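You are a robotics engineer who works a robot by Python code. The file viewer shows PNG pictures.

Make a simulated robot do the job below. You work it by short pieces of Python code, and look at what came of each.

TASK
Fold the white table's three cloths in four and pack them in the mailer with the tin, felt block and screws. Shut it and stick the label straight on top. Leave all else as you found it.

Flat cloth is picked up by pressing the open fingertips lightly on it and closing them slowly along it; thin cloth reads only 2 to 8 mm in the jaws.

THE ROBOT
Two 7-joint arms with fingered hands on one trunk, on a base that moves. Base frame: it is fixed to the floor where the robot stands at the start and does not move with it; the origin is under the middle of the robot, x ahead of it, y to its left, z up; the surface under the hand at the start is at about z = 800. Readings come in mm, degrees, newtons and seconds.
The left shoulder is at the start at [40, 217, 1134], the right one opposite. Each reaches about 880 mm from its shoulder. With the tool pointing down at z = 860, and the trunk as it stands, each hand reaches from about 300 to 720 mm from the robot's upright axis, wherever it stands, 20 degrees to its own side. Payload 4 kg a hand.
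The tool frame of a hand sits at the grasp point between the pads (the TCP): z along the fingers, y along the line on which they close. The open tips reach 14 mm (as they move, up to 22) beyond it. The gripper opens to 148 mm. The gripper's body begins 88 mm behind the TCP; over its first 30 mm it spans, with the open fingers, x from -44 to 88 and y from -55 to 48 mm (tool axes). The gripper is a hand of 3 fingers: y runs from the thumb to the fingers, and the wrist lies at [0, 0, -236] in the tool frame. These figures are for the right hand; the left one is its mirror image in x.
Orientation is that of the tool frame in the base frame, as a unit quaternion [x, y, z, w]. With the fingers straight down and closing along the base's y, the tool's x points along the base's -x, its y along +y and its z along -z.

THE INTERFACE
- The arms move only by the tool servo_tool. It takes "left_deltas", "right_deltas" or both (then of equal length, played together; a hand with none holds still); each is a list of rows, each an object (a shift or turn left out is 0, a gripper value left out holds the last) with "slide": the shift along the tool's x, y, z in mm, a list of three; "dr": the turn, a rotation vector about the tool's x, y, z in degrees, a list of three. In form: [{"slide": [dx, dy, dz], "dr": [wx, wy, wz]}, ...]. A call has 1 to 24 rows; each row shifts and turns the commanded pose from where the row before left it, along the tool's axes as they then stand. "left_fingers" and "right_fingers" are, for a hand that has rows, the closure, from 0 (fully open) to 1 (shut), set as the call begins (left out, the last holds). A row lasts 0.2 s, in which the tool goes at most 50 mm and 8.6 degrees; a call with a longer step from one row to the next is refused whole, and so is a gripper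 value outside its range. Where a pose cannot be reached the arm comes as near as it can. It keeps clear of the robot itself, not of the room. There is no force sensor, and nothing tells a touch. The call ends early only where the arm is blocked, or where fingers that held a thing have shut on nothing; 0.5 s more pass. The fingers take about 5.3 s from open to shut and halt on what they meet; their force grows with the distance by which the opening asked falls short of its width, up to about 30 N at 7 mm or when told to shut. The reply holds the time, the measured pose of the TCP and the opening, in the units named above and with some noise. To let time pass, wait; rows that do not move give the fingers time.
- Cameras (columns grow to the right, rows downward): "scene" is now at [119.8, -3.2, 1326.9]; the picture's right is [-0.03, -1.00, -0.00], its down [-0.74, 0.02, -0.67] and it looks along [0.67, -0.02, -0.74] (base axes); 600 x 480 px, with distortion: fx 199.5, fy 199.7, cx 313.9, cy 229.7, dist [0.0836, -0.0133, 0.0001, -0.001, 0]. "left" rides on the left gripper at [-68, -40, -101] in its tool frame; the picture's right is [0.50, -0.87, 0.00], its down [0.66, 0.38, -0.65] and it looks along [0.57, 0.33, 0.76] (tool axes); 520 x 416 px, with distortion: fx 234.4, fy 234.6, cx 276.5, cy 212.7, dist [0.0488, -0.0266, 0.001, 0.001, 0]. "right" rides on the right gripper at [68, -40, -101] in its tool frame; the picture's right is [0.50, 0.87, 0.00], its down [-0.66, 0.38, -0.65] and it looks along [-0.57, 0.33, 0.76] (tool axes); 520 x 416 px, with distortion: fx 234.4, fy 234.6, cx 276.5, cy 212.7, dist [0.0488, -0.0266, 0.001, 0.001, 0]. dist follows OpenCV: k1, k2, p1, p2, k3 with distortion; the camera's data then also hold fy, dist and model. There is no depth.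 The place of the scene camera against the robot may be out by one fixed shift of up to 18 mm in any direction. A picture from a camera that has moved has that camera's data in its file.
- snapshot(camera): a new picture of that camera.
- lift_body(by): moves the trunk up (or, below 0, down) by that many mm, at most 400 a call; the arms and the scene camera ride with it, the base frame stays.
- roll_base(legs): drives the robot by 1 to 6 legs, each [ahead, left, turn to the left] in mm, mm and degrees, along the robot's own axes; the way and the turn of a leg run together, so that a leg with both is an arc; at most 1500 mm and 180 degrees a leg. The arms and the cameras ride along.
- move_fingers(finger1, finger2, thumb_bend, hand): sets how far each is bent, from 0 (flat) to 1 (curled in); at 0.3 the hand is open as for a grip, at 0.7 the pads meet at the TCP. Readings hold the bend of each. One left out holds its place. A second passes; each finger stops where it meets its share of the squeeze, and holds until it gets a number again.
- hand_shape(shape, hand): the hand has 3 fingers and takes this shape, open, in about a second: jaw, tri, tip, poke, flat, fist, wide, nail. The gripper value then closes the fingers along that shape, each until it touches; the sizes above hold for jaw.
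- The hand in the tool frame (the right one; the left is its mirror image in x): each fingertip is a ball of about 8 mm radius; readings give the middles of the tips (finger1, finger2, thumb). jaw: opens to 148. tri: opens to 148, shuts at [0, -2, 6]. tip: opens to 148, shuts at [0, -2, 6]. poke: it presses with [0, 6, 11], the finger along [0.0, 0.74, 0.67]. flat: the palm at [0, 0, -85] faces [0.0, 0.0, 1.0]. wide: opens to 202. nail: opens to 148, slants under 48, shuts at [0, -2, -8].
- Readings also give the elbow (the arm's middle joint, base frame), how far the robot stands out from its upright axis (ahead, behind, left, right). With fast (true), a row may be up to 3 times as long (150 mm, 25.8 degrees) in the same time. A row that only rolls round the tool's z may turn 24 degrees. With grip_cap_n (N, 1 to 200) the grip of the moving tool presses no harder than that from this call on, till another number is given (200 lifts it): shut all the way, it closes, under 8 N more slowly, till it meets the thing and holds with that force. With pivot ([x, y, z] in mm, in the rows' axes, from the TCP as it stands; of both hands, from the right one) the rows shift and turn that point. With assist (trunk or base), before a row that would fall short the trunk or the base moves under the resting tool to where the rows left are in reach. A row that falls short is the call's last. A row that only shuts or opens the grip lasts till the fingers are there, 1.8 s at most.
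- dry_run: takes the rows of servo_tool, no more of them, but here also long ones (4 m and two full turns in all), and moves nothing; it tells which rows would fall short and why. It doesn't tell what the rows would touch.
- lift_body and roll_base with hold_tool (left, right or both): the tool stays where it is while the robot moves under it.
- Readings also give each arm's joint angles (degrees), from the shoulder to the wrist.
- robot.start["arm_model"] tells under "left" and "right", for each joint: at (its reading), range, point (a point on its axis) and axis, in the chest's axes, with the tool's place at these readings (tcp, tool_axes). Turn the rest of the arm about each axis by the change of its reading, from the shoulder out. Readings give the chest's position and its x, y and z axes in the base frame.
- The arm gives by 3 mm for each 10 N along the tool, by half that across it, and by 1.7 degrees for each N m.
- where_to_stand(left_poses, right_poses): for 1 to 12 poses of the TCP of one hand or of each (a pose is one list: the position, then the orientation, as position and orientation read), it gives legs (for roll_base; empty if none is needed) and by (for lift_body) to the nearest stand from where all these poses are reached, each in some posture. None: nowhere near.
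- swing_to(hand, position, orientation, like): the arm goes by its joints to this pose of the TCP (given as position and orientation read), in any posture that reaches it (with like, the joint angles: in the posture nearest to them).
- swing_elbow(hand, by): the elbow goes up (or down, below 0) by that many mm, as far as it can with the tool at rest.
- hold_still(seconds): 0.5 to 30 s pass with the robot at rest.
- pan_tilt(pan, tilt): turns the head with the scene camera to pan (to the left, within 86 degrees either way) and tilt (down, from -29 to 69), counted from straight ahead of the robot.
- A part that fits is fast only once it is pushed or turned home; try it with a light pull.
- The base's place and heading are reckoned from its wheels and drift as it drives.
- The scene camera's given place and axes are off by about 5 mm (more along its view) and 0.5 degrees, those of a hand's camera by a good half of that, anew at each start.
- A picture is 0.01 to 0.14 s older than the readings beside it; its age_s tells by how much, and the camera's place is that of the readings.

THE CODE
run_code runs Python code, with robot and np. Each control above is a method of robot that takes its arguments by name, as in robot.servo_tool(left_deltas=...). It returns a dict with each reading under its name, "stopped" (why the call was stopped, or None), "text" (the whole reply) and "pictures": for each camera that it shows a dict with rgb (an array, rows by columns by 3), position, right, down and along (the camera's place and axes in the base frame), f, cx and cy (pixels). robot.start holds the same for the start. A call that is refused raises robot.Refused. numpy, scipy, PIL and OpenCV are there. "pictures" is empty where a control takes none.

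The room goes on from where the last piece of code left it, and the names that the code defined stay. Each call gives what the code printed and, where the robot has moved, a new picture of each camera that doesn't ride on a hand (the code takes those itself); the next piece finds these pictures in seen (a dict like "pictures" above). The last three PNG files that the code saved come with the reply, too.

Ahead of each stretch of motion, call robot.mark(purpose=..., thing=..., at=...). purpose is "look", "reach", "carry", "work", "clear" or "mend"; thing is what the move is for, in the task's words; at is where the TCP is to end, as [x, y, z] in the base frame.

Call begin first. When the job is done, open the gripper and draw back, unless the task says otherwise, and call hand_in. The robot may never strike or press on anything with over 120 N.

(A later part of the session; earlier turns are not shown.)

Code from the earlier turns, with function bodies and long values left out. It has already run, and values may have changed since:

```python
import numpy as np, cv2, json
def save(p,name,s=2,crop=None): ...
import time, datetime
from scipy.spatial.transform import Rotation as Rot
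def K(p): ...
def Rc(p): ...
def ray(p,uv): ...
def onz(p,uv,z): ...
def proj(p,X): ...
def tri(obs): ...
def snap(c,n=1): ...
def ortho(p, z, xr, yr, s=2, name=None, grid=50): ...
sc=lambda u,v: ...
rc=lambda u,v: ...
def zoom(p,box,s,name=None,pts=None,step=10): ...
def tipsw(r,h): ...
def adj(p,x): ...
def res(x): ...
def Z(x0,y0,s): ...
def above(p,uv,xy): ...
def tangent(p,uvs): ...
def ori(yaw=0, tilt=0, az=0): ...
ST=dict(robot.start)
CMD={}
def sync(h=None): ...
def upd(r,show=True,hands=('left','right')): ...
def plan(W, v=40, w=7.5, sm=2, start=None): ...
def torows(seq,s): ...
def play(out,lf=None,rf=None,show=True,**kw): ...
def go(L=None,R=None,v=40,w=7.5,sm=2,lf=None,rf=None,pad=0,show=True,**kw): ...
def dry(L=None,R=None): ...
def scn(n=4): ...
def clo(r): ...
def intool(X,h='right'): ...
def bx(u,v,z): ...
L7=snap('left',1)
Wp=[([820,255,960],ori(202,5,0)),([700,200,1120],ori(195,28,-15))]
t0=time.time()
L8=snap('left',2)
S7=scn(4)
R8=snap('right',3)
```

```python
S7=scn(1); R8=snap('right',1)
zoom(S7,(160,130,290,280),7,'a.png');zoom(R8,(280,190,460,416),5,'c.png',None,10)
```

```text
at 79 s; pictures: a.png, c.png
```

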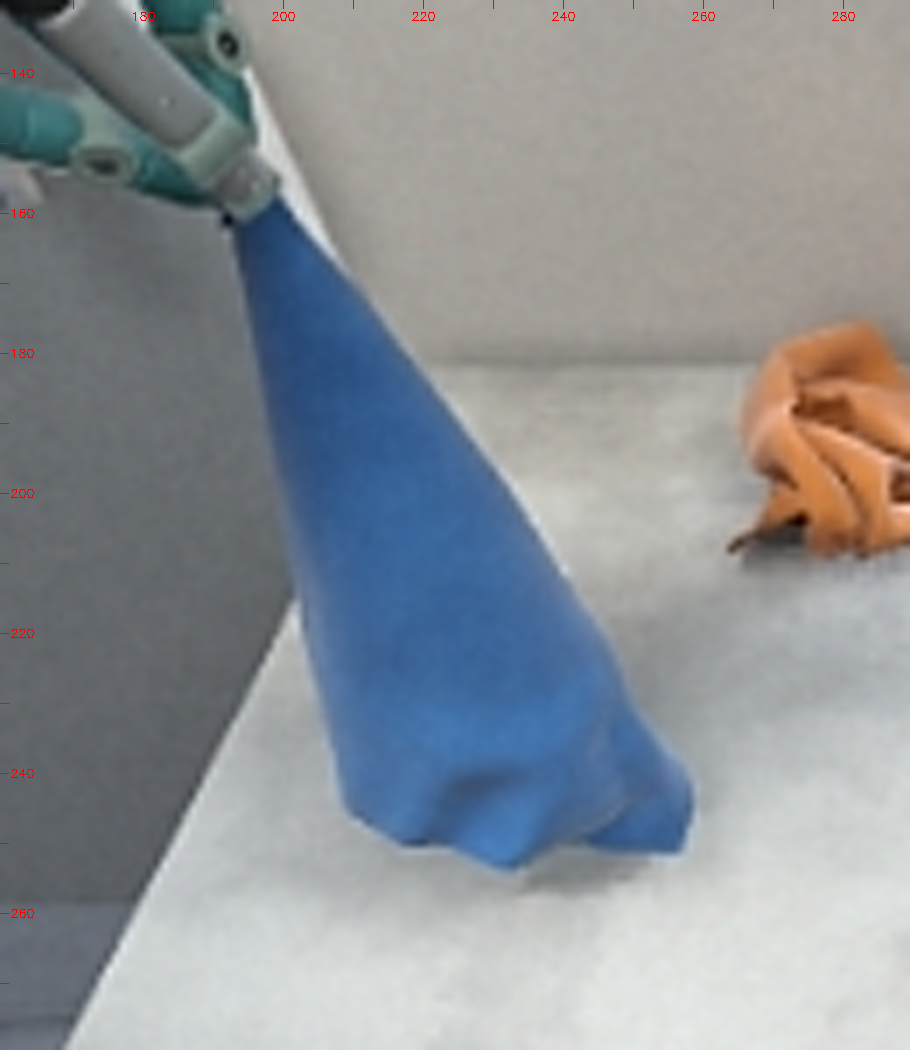

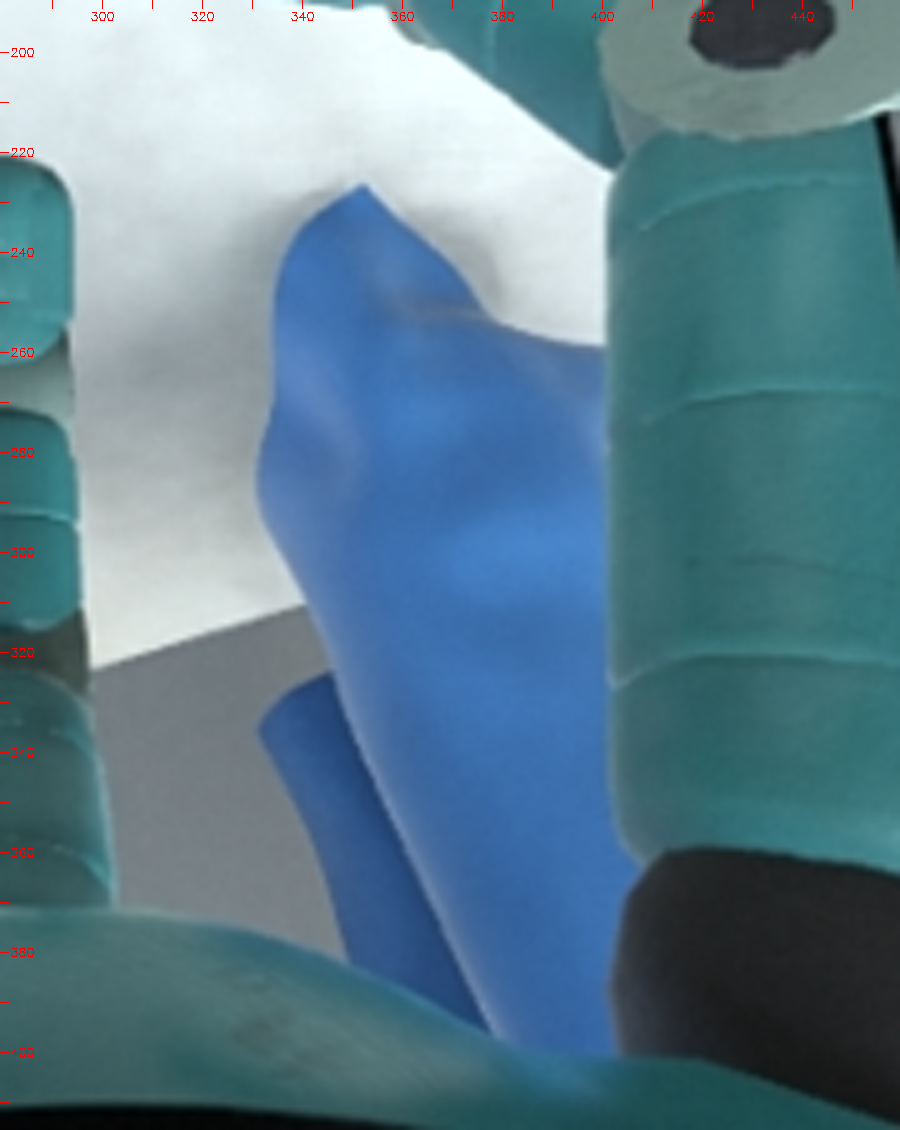

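```python
WL=[([695,205,1130],ori(115,25,-35)),([690,210,1130],ori(40,25,-55))]
WR=[([655,-35,945],ori(18,25,75)),([650,-10,930],ori(15,50,78))]
dry(L=WL,R=WR)
robot.mark(purpose='reach',thing='blue cloth',at=[680,140,880])
go(L=WL,R=WR,v=28,w=8,pad=2,rf=clo(40))
time.sleep(2.5)
S7=scn(1); R8=snap('right',1); L8=snap('left',1)
zoom(S7,(160,130,320,280),6,'a.png');zoom(R8,(0,0,520,416),2.5,'c.png',None,20);zoom(L8,(0,0,520,416),2,'b.png',None,20)
```

```text
every row is in reach
left fingertips at the last pose, as now bent (base frame): [[695.0, 215.0, 1124.0], [682.0, 206.0, 1126.0], [695.0, 203.0, 1129.0]]
right fingertips at the last pose, as now bent (base frame): [[621.0, 2.0, 929.0], [669.0, 7.0, 947.0], [660.0, -25.0, 907.0]]
t=83.9 left p=[690.1, 210.4, 1131.1] err=[0.1 0.4 1.1] ang=0.2 w=0.0 bend=[0.7, 0.7, 0.7] q=[108.2, 56.3, -75.0, 103.5, -108.8, 111.3, -29.7] el=[469.0, 480.0, 1216.0]
t=83.9 right p=[648.4, -9.7, 931.5] err=[-1.6  0.3  1.5] ang=0.4 w=64.4 bend=[0.53, 0.53, 0.53] q=[49.5, 25.1, -42.9, 115.1, -132.4, 92.0, 111.5] el=[471.0, -379.0, 934.0]
at 87 s; pictures: scene, a.png, c.png, b.png
```

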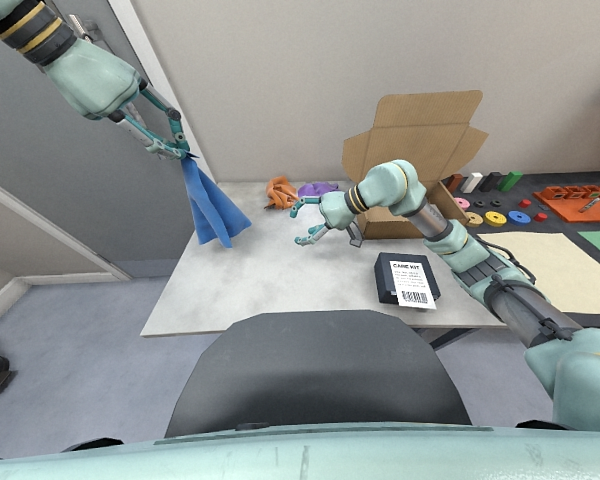

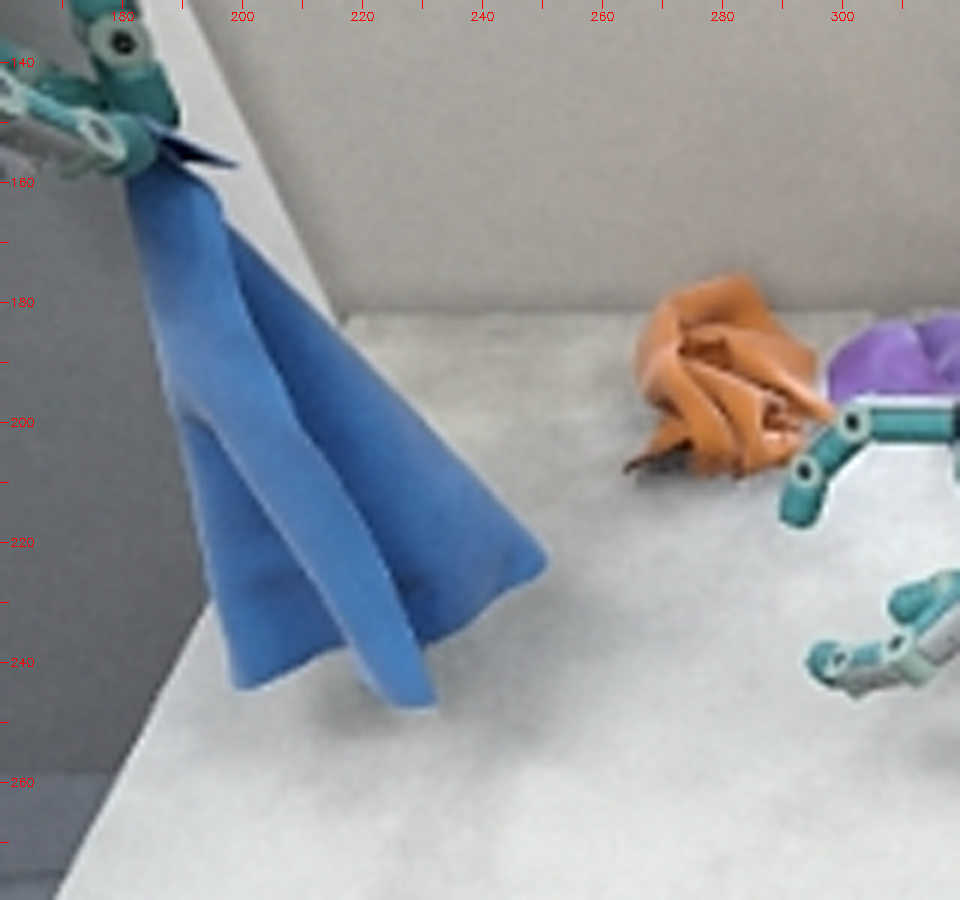

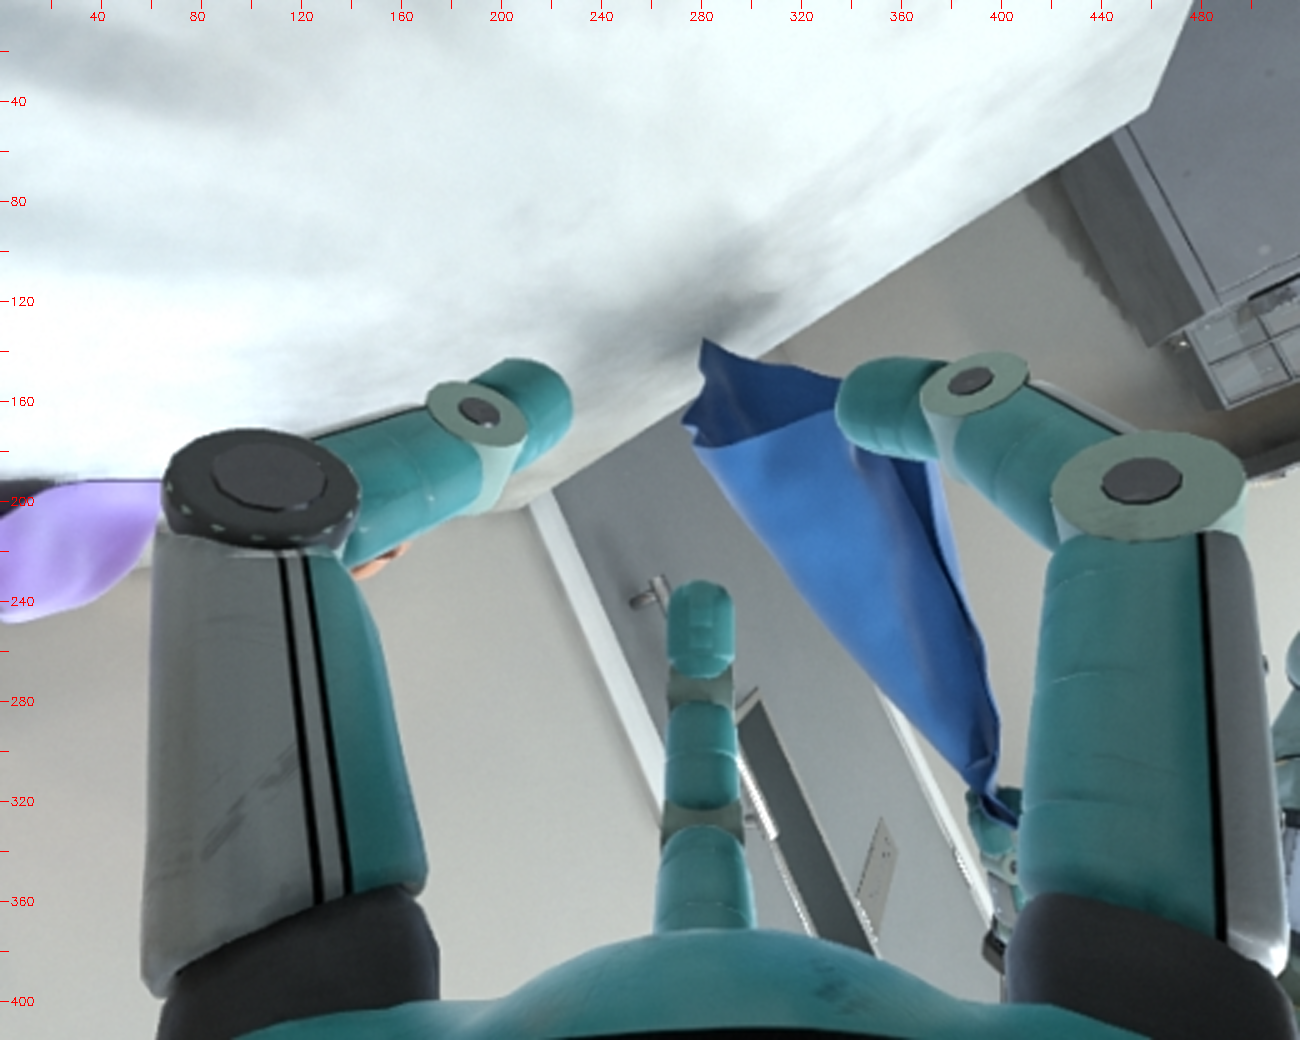

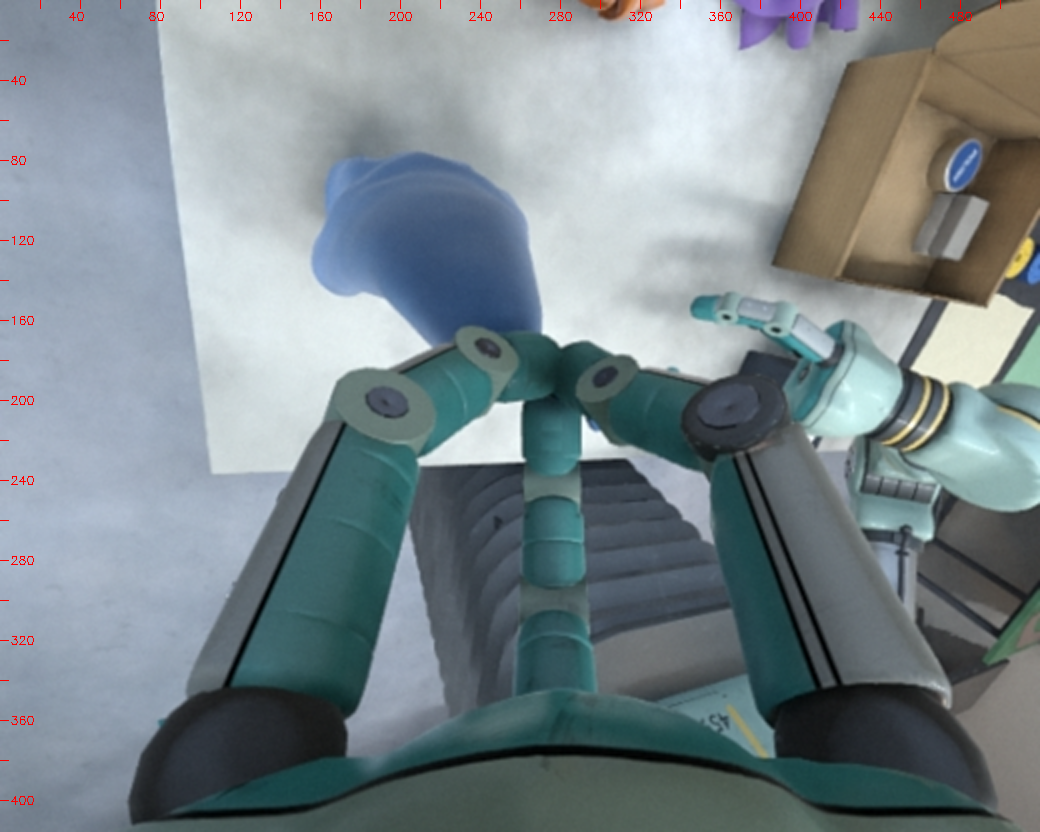

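```python
r=robot.swing_elbow(hand='right',by=120); upd(r,True,['right'])
S7=scn(1); R8=snap('right',1); L8=snap('left',1)
zoom(S7,(170,140,270,260),8,'a.png');zoom(R8,(240,110,430,340),5,'c.png',None,10)
ortho(S7,882,(400,650),(-450,-150),3,'b.png',25)
```

```text
t=88.1 right p=[648.8, -10.1, 931.3] err=[-1.2 -0.1  1.3] ang=0.4 w=64.4 bend=[0.53, 0.53, 0.53] q=[71.8, 36.7, -75.5, 115.1, -111.3, 57.5, 129.3] el=[491.0, -439.0, 1047.0]
at 88 s; pictures: scene, a.png, c.png, b.png
```

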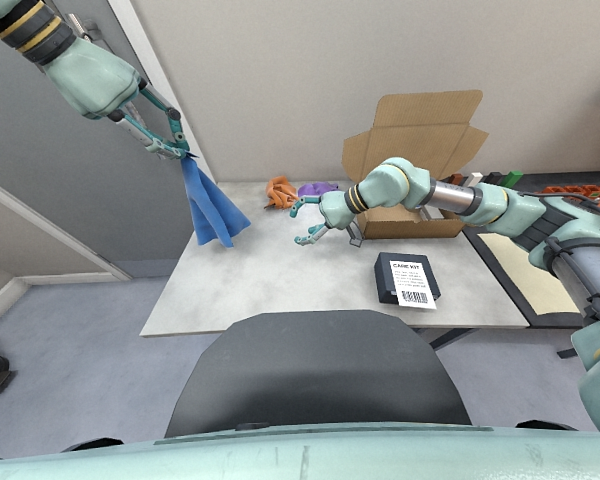

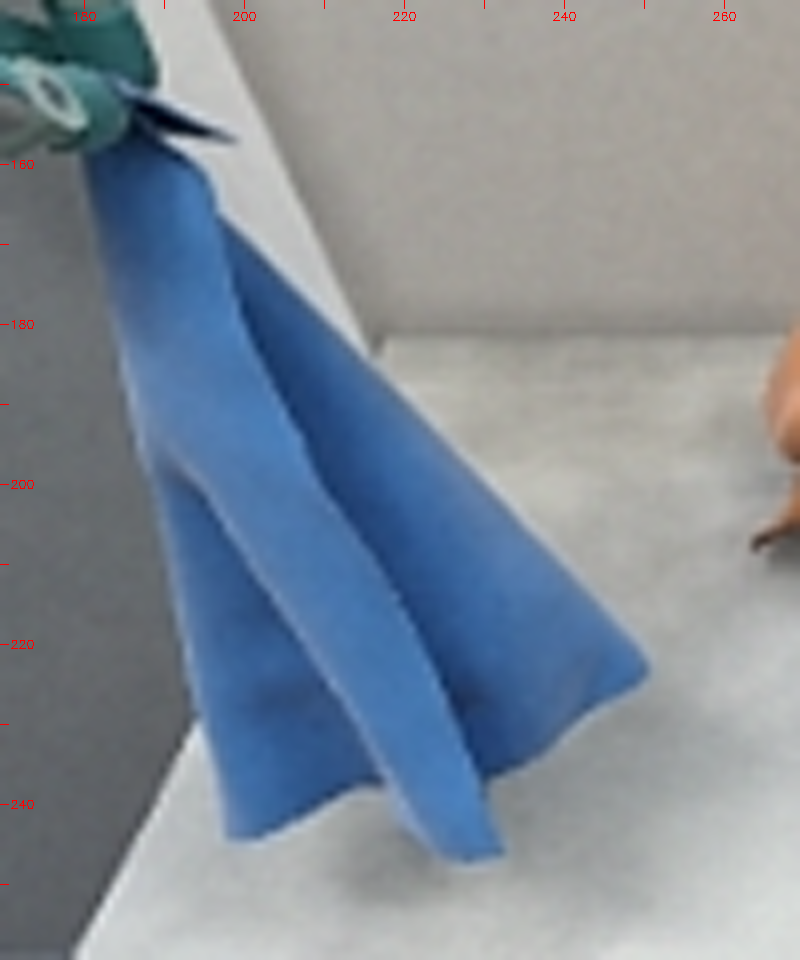

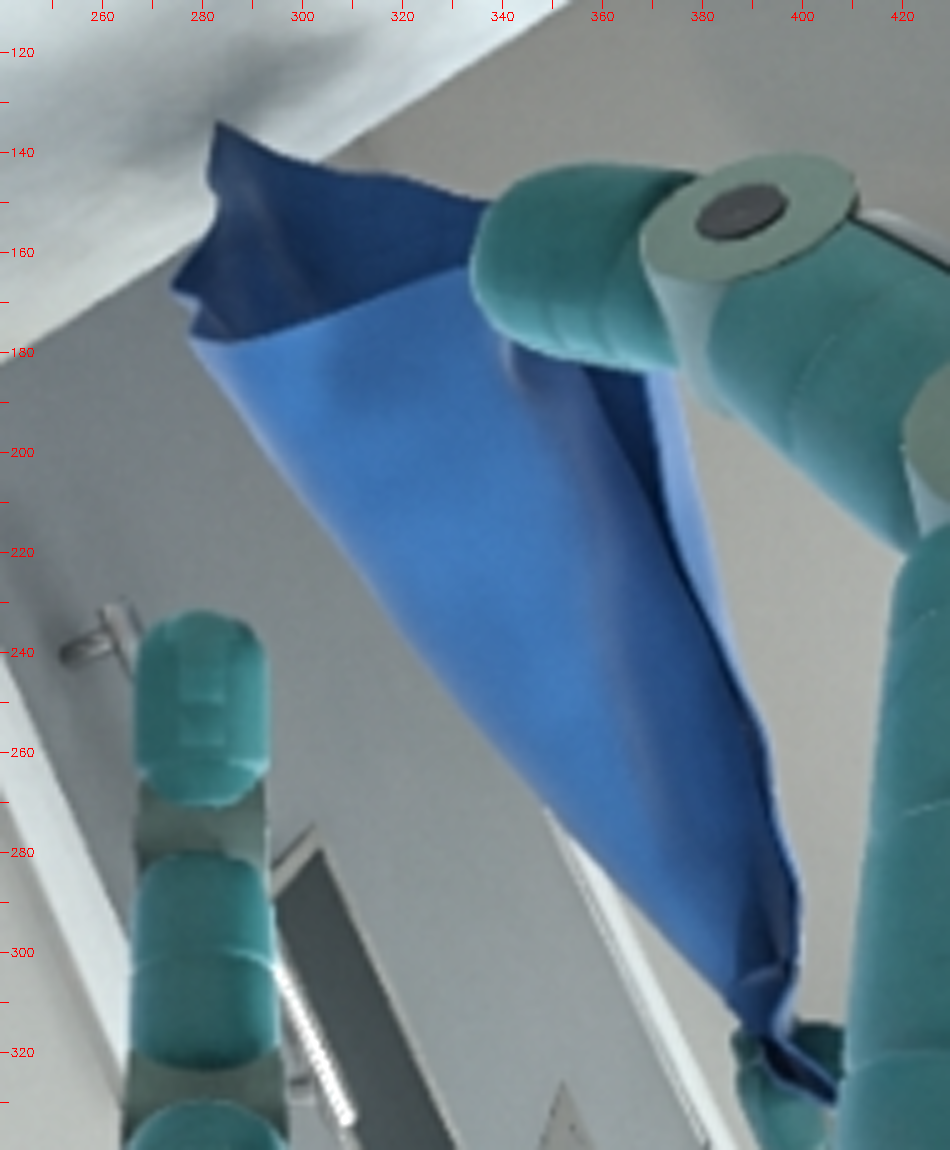

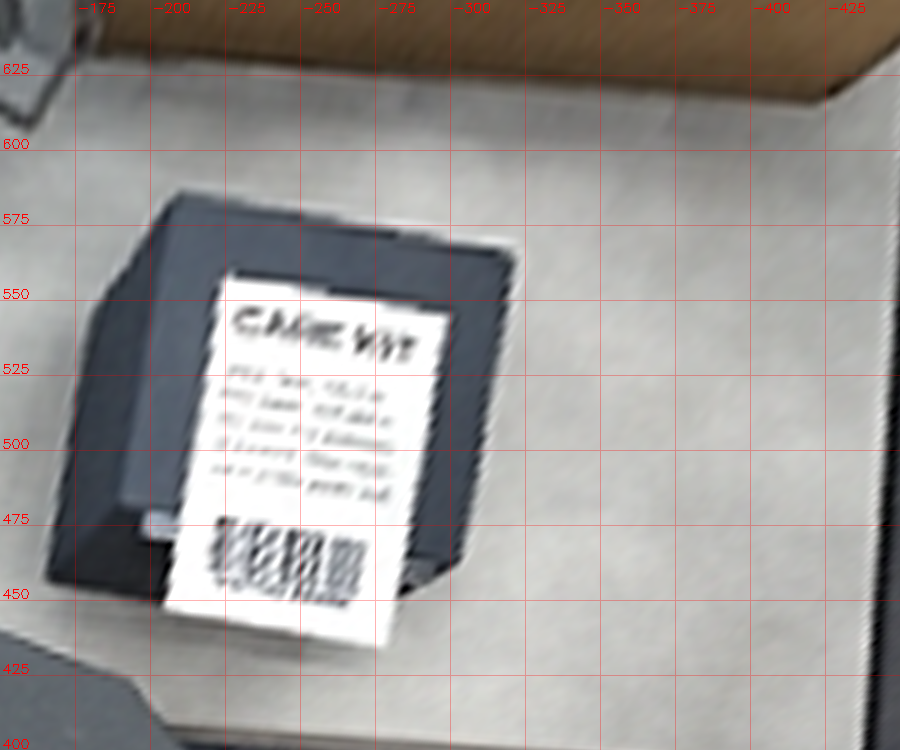

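```python
def epi(p,uv,q,zs):
    X=np.array([onz(p,[uv],z)[0] for z in zs]); return X,proj(q,X)
def curve_hit(p,uv,q,curve,tr=(100,900)):
    # point on p's ray whose picture in q lies nearest to the polyline
    d=ray(p,[uv])[0]; ts=np.arange(tr[0],tr[1],0.5); X=np.array(p['position'])+ts[:,None]*d
    ok=((X-np.array(q['position']))@Rc(q)[2])>20; X=X[ok]
    U=proj(q,X); C=np.array(curve,float)
    D=np.concatenate([np.linspace(C[i],C[i+1],60) for i in range(len(C)-1)])
    e=np.linalg.norm(U[:,None]-D[None],axis=2).min(1); i=e.argmin(); return X[i].round(1),round(float(e[i]),1),U[i].round(1)
s7=Z(170,140,8); r8=Z(240,110,5)
edge=[r8(798,930),r8(790,850),r8(760,735),r8(720,630),r8(665,510),r8(655,440),r8(645,372),r8(632,280),r8(620,200)]
for uv in [(215,205),(245,330),(305,440),(345,520),(400,600),(450,700),(485,780),(505,855)]:
    print(uv,curve_hit(S7,s7(*uv),R8,edge))
sil=[r8(790,850),r8(762,735),r8(722,600),r8(700,490),r8(672,372),r8(650,250)]
print('front silhouette')
for uv in [(330,670),(400,810),(440,860)]: print(uv,curve_hit(S7,s7(*uv),R8,sil))
print('right wing bottom',tri([(S7,s7(650,675)),(R8,r8(215,343))]))
bot=[r8(190,338),r8(230,344),r8(330,322),r8(400,290),r8(470,266),r8(540,245)]
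for uv in [(640,685),(580,718),(540,755),(490,780)]: print(uv,curve_hit(S7,s7(*uv),R8,bot))
X,U=epi(R8,r8(218,120),S7,[805,815,825,835]); print(X,U)
```

```text
(215, 205) (array([ 505.3,   99.8, 1196.7]), 0.8, array([399.1, 285.7]))
(245, 330) (array([ 497.3,   99.9, 1182.6]), 0.1, array([397.2, 277.6]))
(305, 440) (array([ 655. ,  181.9, 1045.4]), 0.2, array([394.5, 268.6]))
(345, 520) (array([ 650.5,  179.9, 1021.7]), 0.1, array([389.1, 249.8]))
(400, 600) (array([647.6, 174.7, 994. ]), 0.1, array([380.4, 228.8]))
(450, 700) (array([642.1, 171.8, 957.6]), 0.1, array([370.8, 199.2]))
(485, 780) (array([633.1, 168.4, 930.4]), 0.1, array([367.4, 174.9]))
(505, 855) (array([625.1, 169.2, 902.7]), 0.1, array([363.7, 149.5]))
front silhouette
(330, 670) (array([642.9, 200.2, 972.6]), 0.1, array([379.5, 207.3]))
(400, 810) (array([630.6, 195.4, 922.3]), 0.2, array([370.8, 167. ]))
(440, 860) (array([ 464.7,   94.1, 1103. ]), 3.6, array([383.1, 239.2]))
right wing bottom (array([716.5, 137.5, 888.7]), [[0.1, -0.4], [0.4, -0.9]])
(640, 685) (array([704.8, 138.7, 894.1]), 0.1, array([292.7, 176.8]))
(580, 718) (array([688.4, 156.6, 896.5]), 0.2, array([310.4, 171.7]))
(540, 755) (array([671.7, 167.2, 897.4]), 0.1, array([325.3, 165.6]))
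(490, 780) (array([661.5, 181.5, 898. ]), 0.0, array([336.4, 162. ]))
[[733.9 235.8 805. ]
 [723.  210.3 815. ]
 [712.  184.8 825. ]
 [701.1 159.3 835. ]] [[226.3 239.6]
 [233.  239.6]
 [239.9 239.7]
 [247.2 239.7]]
at 88 s; pictures: none, as the robot has not moved
```

```python
def unit(v): v=np.array(v,float); return v/np.linalg.norm(v)
def frame(zt,d,ang):
    # tool z along zt; the tool-plane direction at angle ang (from tool x) points along d
    z=unit(zt); a_=unit(np.array(d,float)-np.dot(d,z)*z); b_=np.cross(z,a_); t=np.radians(ang)
    x=np.cos(t)*a_-np.sin(t)*b_; y=np.cross(z,x); return Rot.from_matrix(np.c_[x,y,z])
n=unit([0.95,0,-0.3]); wv=np.cross(n,[0,1,0]); zt=np.cos(np.radians(38))*np.array([0,1,0])-np.sin(np.radians(38))*wv
Rb=frame(zt,-n,30); G=np.array([631,189,925.])+5*n-6*zt
print(G,zt,np.degrees((Rb*CMD['right'][1].inv()).magnitude()))
dry(R=[(G-[0,60,0],Rb),(G,Rb)])
go(R=[(G-[0,62,0],Rb)],v=30,rf=clo(26))
S8=scn(1); R9=snap('right',1)
zoom(S8,(170,140,310,280),7,'a.png');zoom(R9,(100,20,460,380),3,'c.png',proj(R9,[[625,169,903],[633,168,930],[642,172,958]]),10)
```

```text
[636.9 184.3 927. ] [-0.2  0.8 -0.6] 20.47140920393991
every row is in reach
right fingertips at the last pose, as now bent (base frame): [[595.0, 189.0, 937.0], [662.0, 211.0, 945.0], [645.0, 168.0, 893.0]]
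t=90.5 right p=[635.0, 122.4, 928.3] err=[-1.9  0.1  1.3] ang=0.2 w=37.4 bend=[0.6, 0.61, 0.6] q=[71.5, 14.4, -75.0, 91.1, -92.8, 65.8, 111.6] el=[548.0, -311.0, 1030.0]
at 91 s; pictures: scene, a.png, c.png
```

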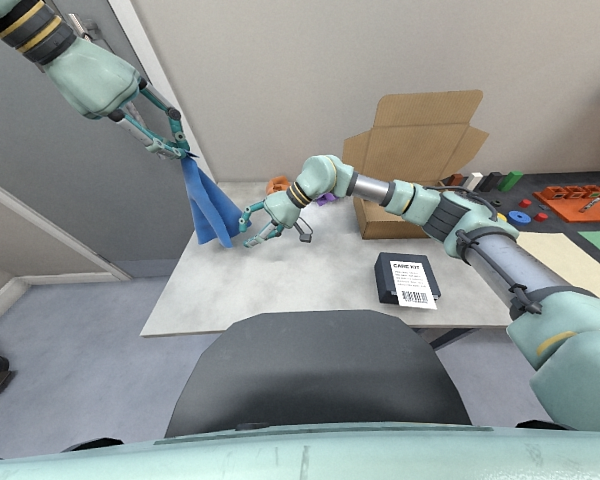

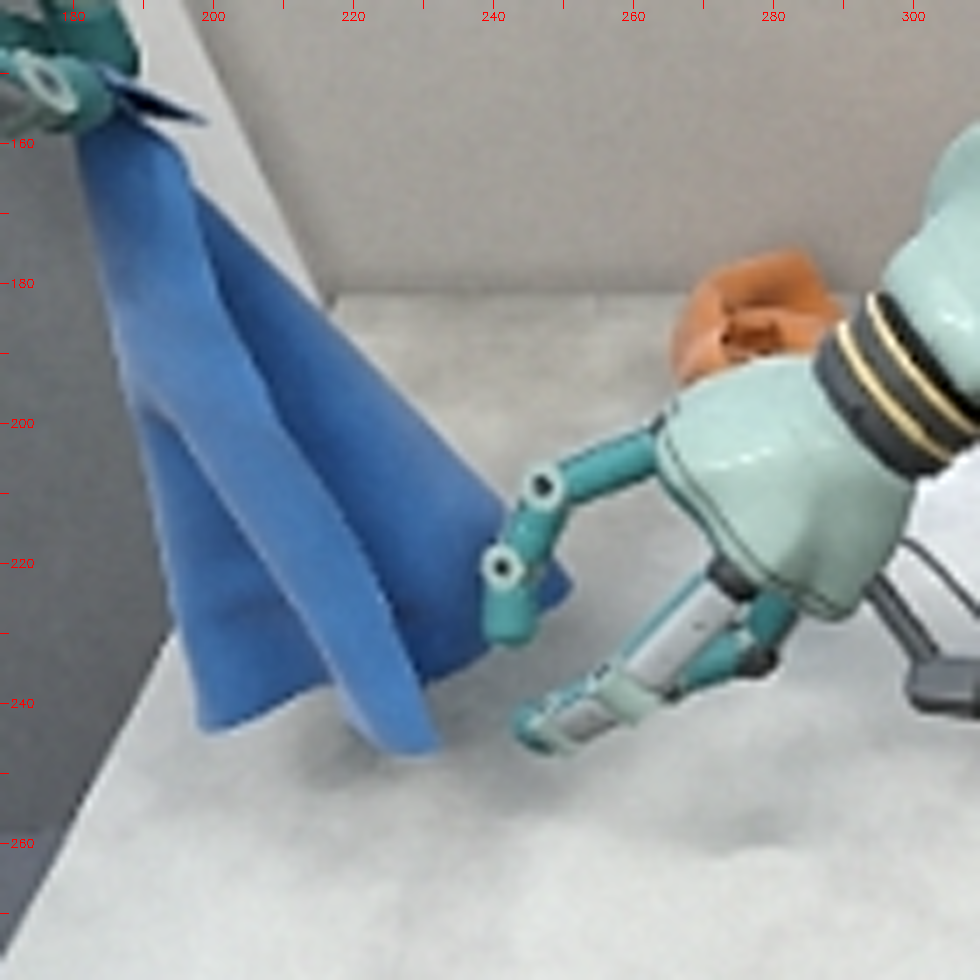

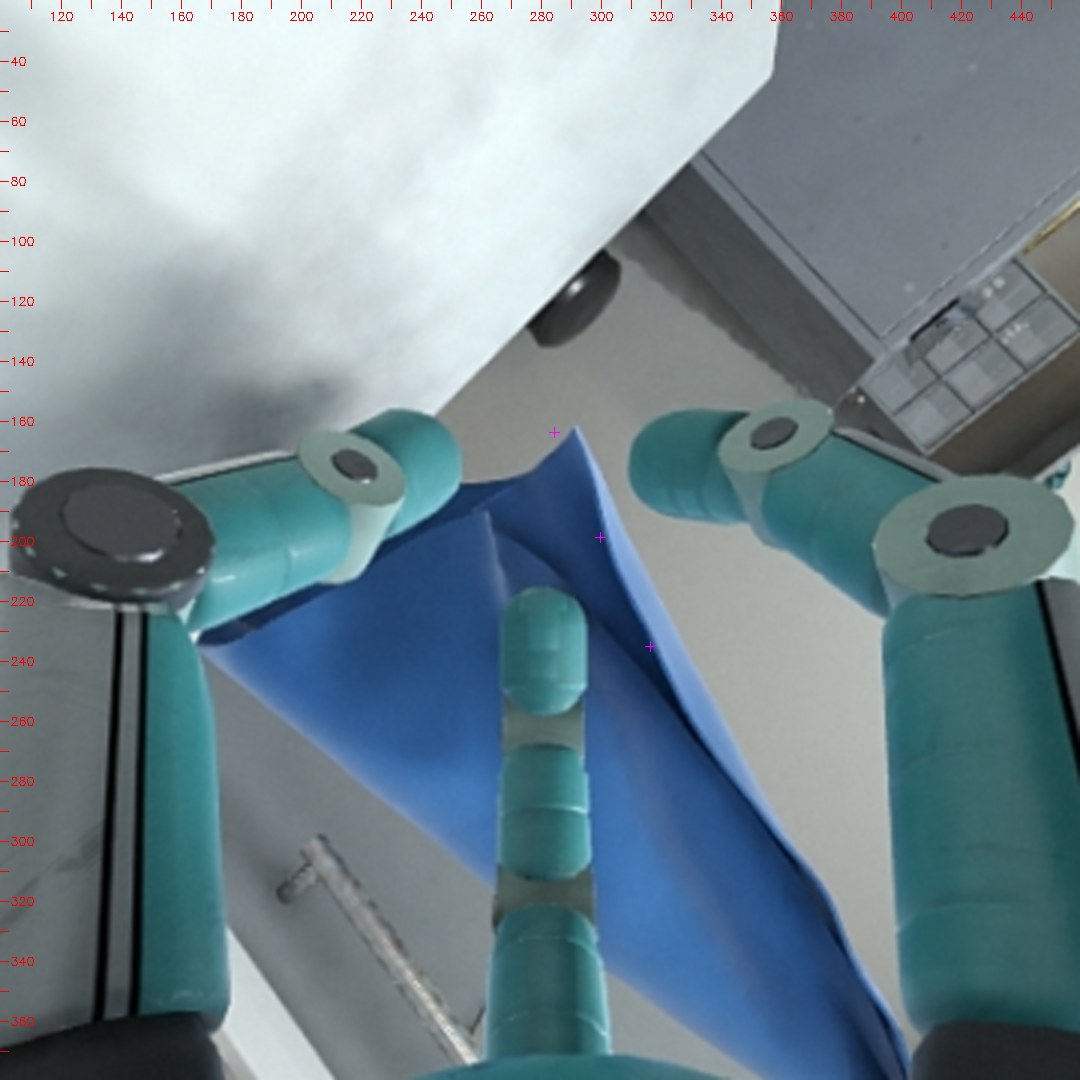

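```python
s8=Z(170,140,7); r9=Z(100,20,3)
X,e=tri([(S8,s8(439,750)),(R9,r9(577,427))]); print(X,e)
edge=[r9(577,427),r9(600,500),r9(615,570),r9(655,640),r9(690,720),r9(760,820),r9(830,920)]
for uv in [(345,520),(400,600),(450,700),(485,780)]: print(curve_hit(S8,s7(*uv),R9,edge,(450,700)))
```

```text
[620.5 168.7 906.6] [[0.0, 0.3], [-0.1, 0.9]]
(array([ 653. ,  181.6, 1019.7]), 0.2, array([361.2, 304.8]))
(array([649. , 175.8, 992.8]), 0.3, array([340.9, 275.9]))
(array([640.4, 171.3, 959.4]), 0.2, array([319.2, 235.3]))
(array([631.8, 168.2, 932. ]), 0.3, array([302.8, 199.7]))
at 91 s; pictures: none, as the robot has not moved
```

```python
go(R=[([636.5,184,928],None)],v=18)
R9=snap('right',1);zoom(R9,(100,20,460,380),3,'b.png')
go(R=[(None,None)],sm=0,rf=1.0,grip_cap_n=20)
print(ST['right_fingertips'])
S8=scn(1); R9=snap('right',1)
zoom(S8,(170,140,310,280),7,'a.png');zoom(R9,(100,20,460,380),3,'c.png')
```

```text
t=92.1 right p=[634.9, 184.2, 928.7] err=[-1.6  0.2  0.7] ang=0.2 w=37.4 bend=[0.6, 0.61, 0.6] q=[72.4, 5.6, -76.3, 84.5, -94.7, 63.9, 114.4] el=[558.0, -255.0, 1034.0]
t=95.0 right p=[634.9, 183.9, 929.2] err=[-1.6 -0.1  1.2] ang=0.2 w=0.0 bend=[0.68, 0.7, 0.7] q=[72.4, 5.6, -76.3, 84.5, -94.7, 63.8, 114.5] el=[558.0, -255.0, 1034.0]
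[[7.5, 4.3, 8.0], [-7.2, 2.2, 7.2], [-0.4, -7.8, 7.6]]
at 95 s; pictures: scene, b.png, a.png, c.png
```

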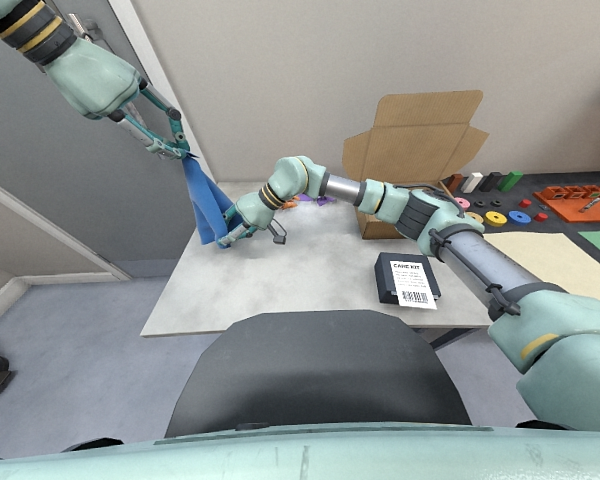

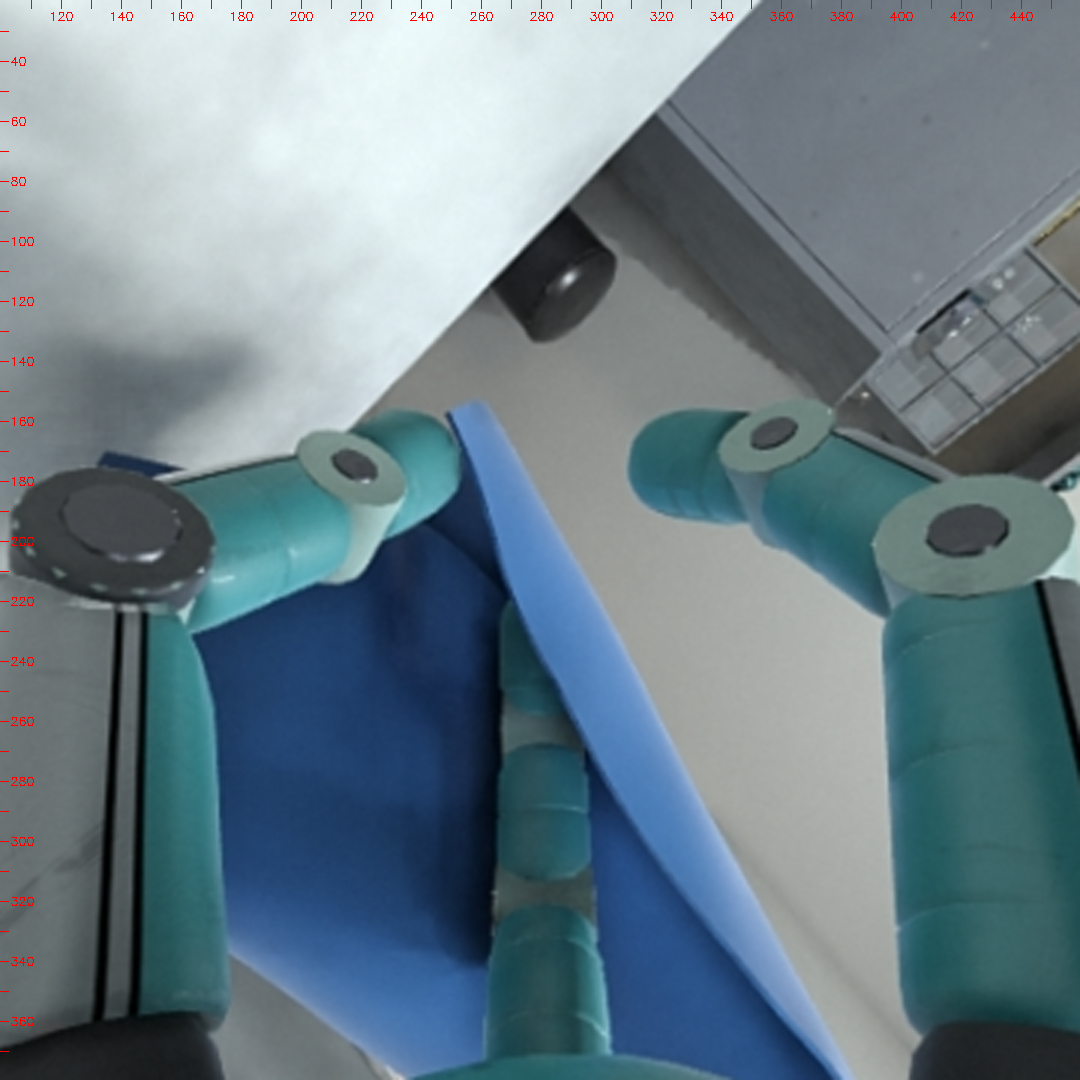

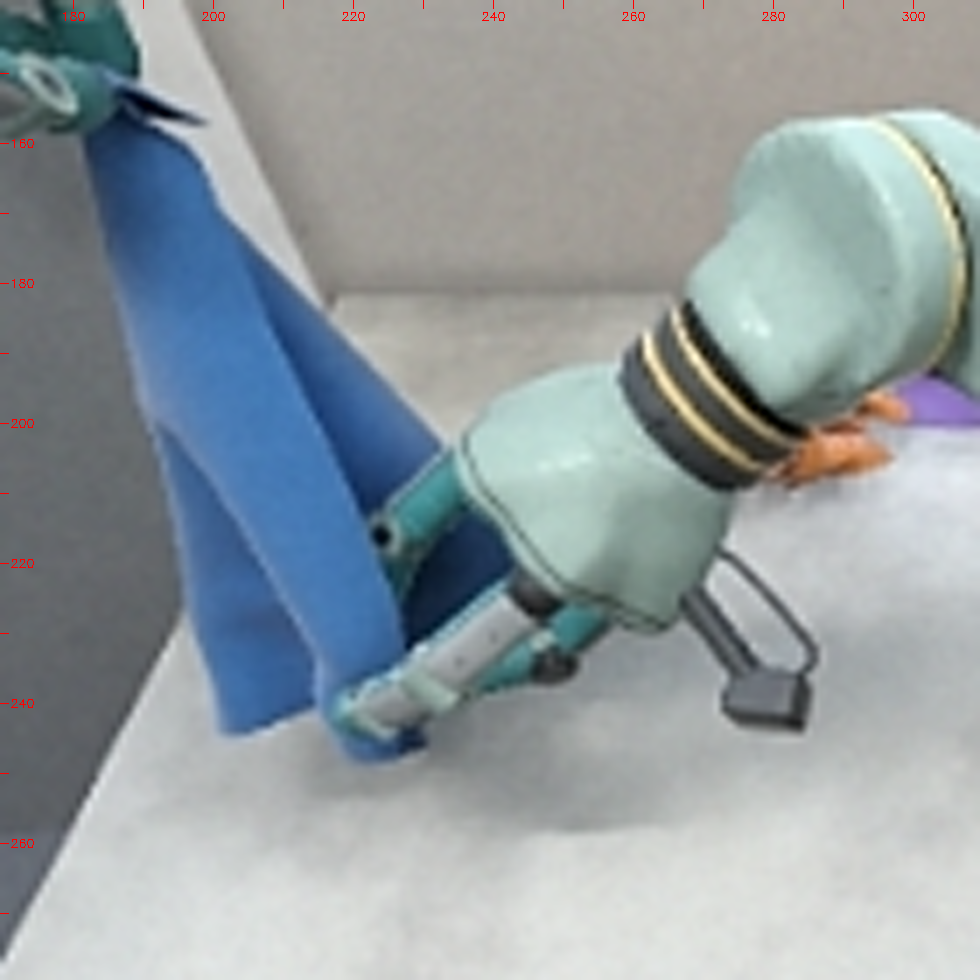

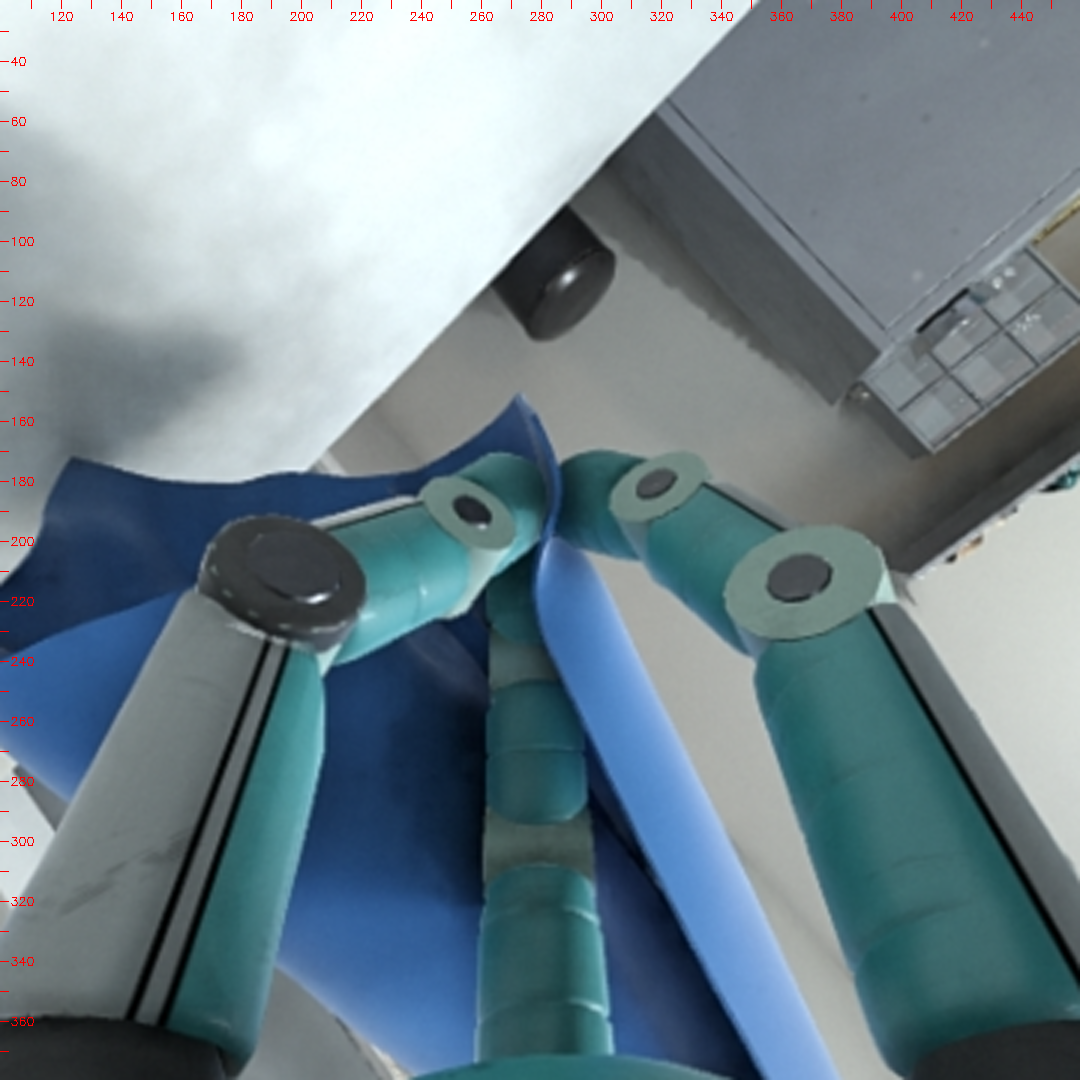

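```python
TY=-4.1; ex=np.array([np.cos(np.radians(TY)),np.sin(np.radians(TY)),0]); ey=np.array([-ex[1],ex[0],0]); ez=np.array([0,0,1.])
def tb(x,y,z): return x*ex+y*ey+z*ez
def itb(X): X=np.array(X,float); return np.stack([X@ex,X@ey,X@ez],-1)
Lp=[np.array([705,212,1120.]),np.array([730,212,1100.]),np.array([750,208,1080.])]
Rpp=[Lp[0]+200*unit([-0.25,-0.6,-0.75]),Lp[1]+200*unit([-0.15,-0.9,-0.4]),Lp[2]-202*ey]
WL=list(zip(Lp,[ori(72,22,-50),ori(104,18,-45),ori(135,15,-40)]))
WR=list(zip(Rpp,[ori(27,38,85),ori(26,24,70),ori(26,15,40)]))
dry(L=WL,R=WR)
robot.mark(purpose='work',thing='blue cloth',at=Rpp[-1].tolist())
go(L=WL,R=WR,v=25,w=7,pad=2)
time.sleep(2)
S8=scn(1); R9=snap('right',1); L9=snap('left',1)
zoom(S8,(170,120,340,290),6,'a.png');zoom(R9,(0,0,520,416),2,'c.png',None,20);zoom(L9,(0,0,520,416),2,'b.png',None,20)
```

```text
every row is in reach
left fingertips at the last pose, as now bent (base frame): [[744.0, 211.0, 1073.0], [751.0, 198.0, 1079.0], [755.0, 211.0, 1075.0]]
right fingertips at the last pose, as now bent (base frame): [[727.0, 10.0, 1073.0], [740.0, 13.0, 1077.0], [738.0, 2.0, 1075.0]]
t=99.6 left p=[749.7, 208.6, 1081.1] err=[-0.3  0.6  1.1] ang=0.3 w=0.0 bend=[0.7, 0.7, 0.7] q=[101.5, 46.3, -74.9, 92.5, -125.5, 121.1, 55.3] el=[520.0, 433.0, 1200.0]
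t=99.6 right p=[733.6, 6.4, 1082.0] err=[-2.  -0.1  2. ] ang=0.2 w=0.0 bend=[0.69, 0.7, 0.7] q=[113.4, 9.0, -94.1, 78.7, -103.3, 96.4, 100.9] el=[542.0, -275.0, 1281.0]
at 101 s; pictures: scene, a.png, c.png, b.png
```

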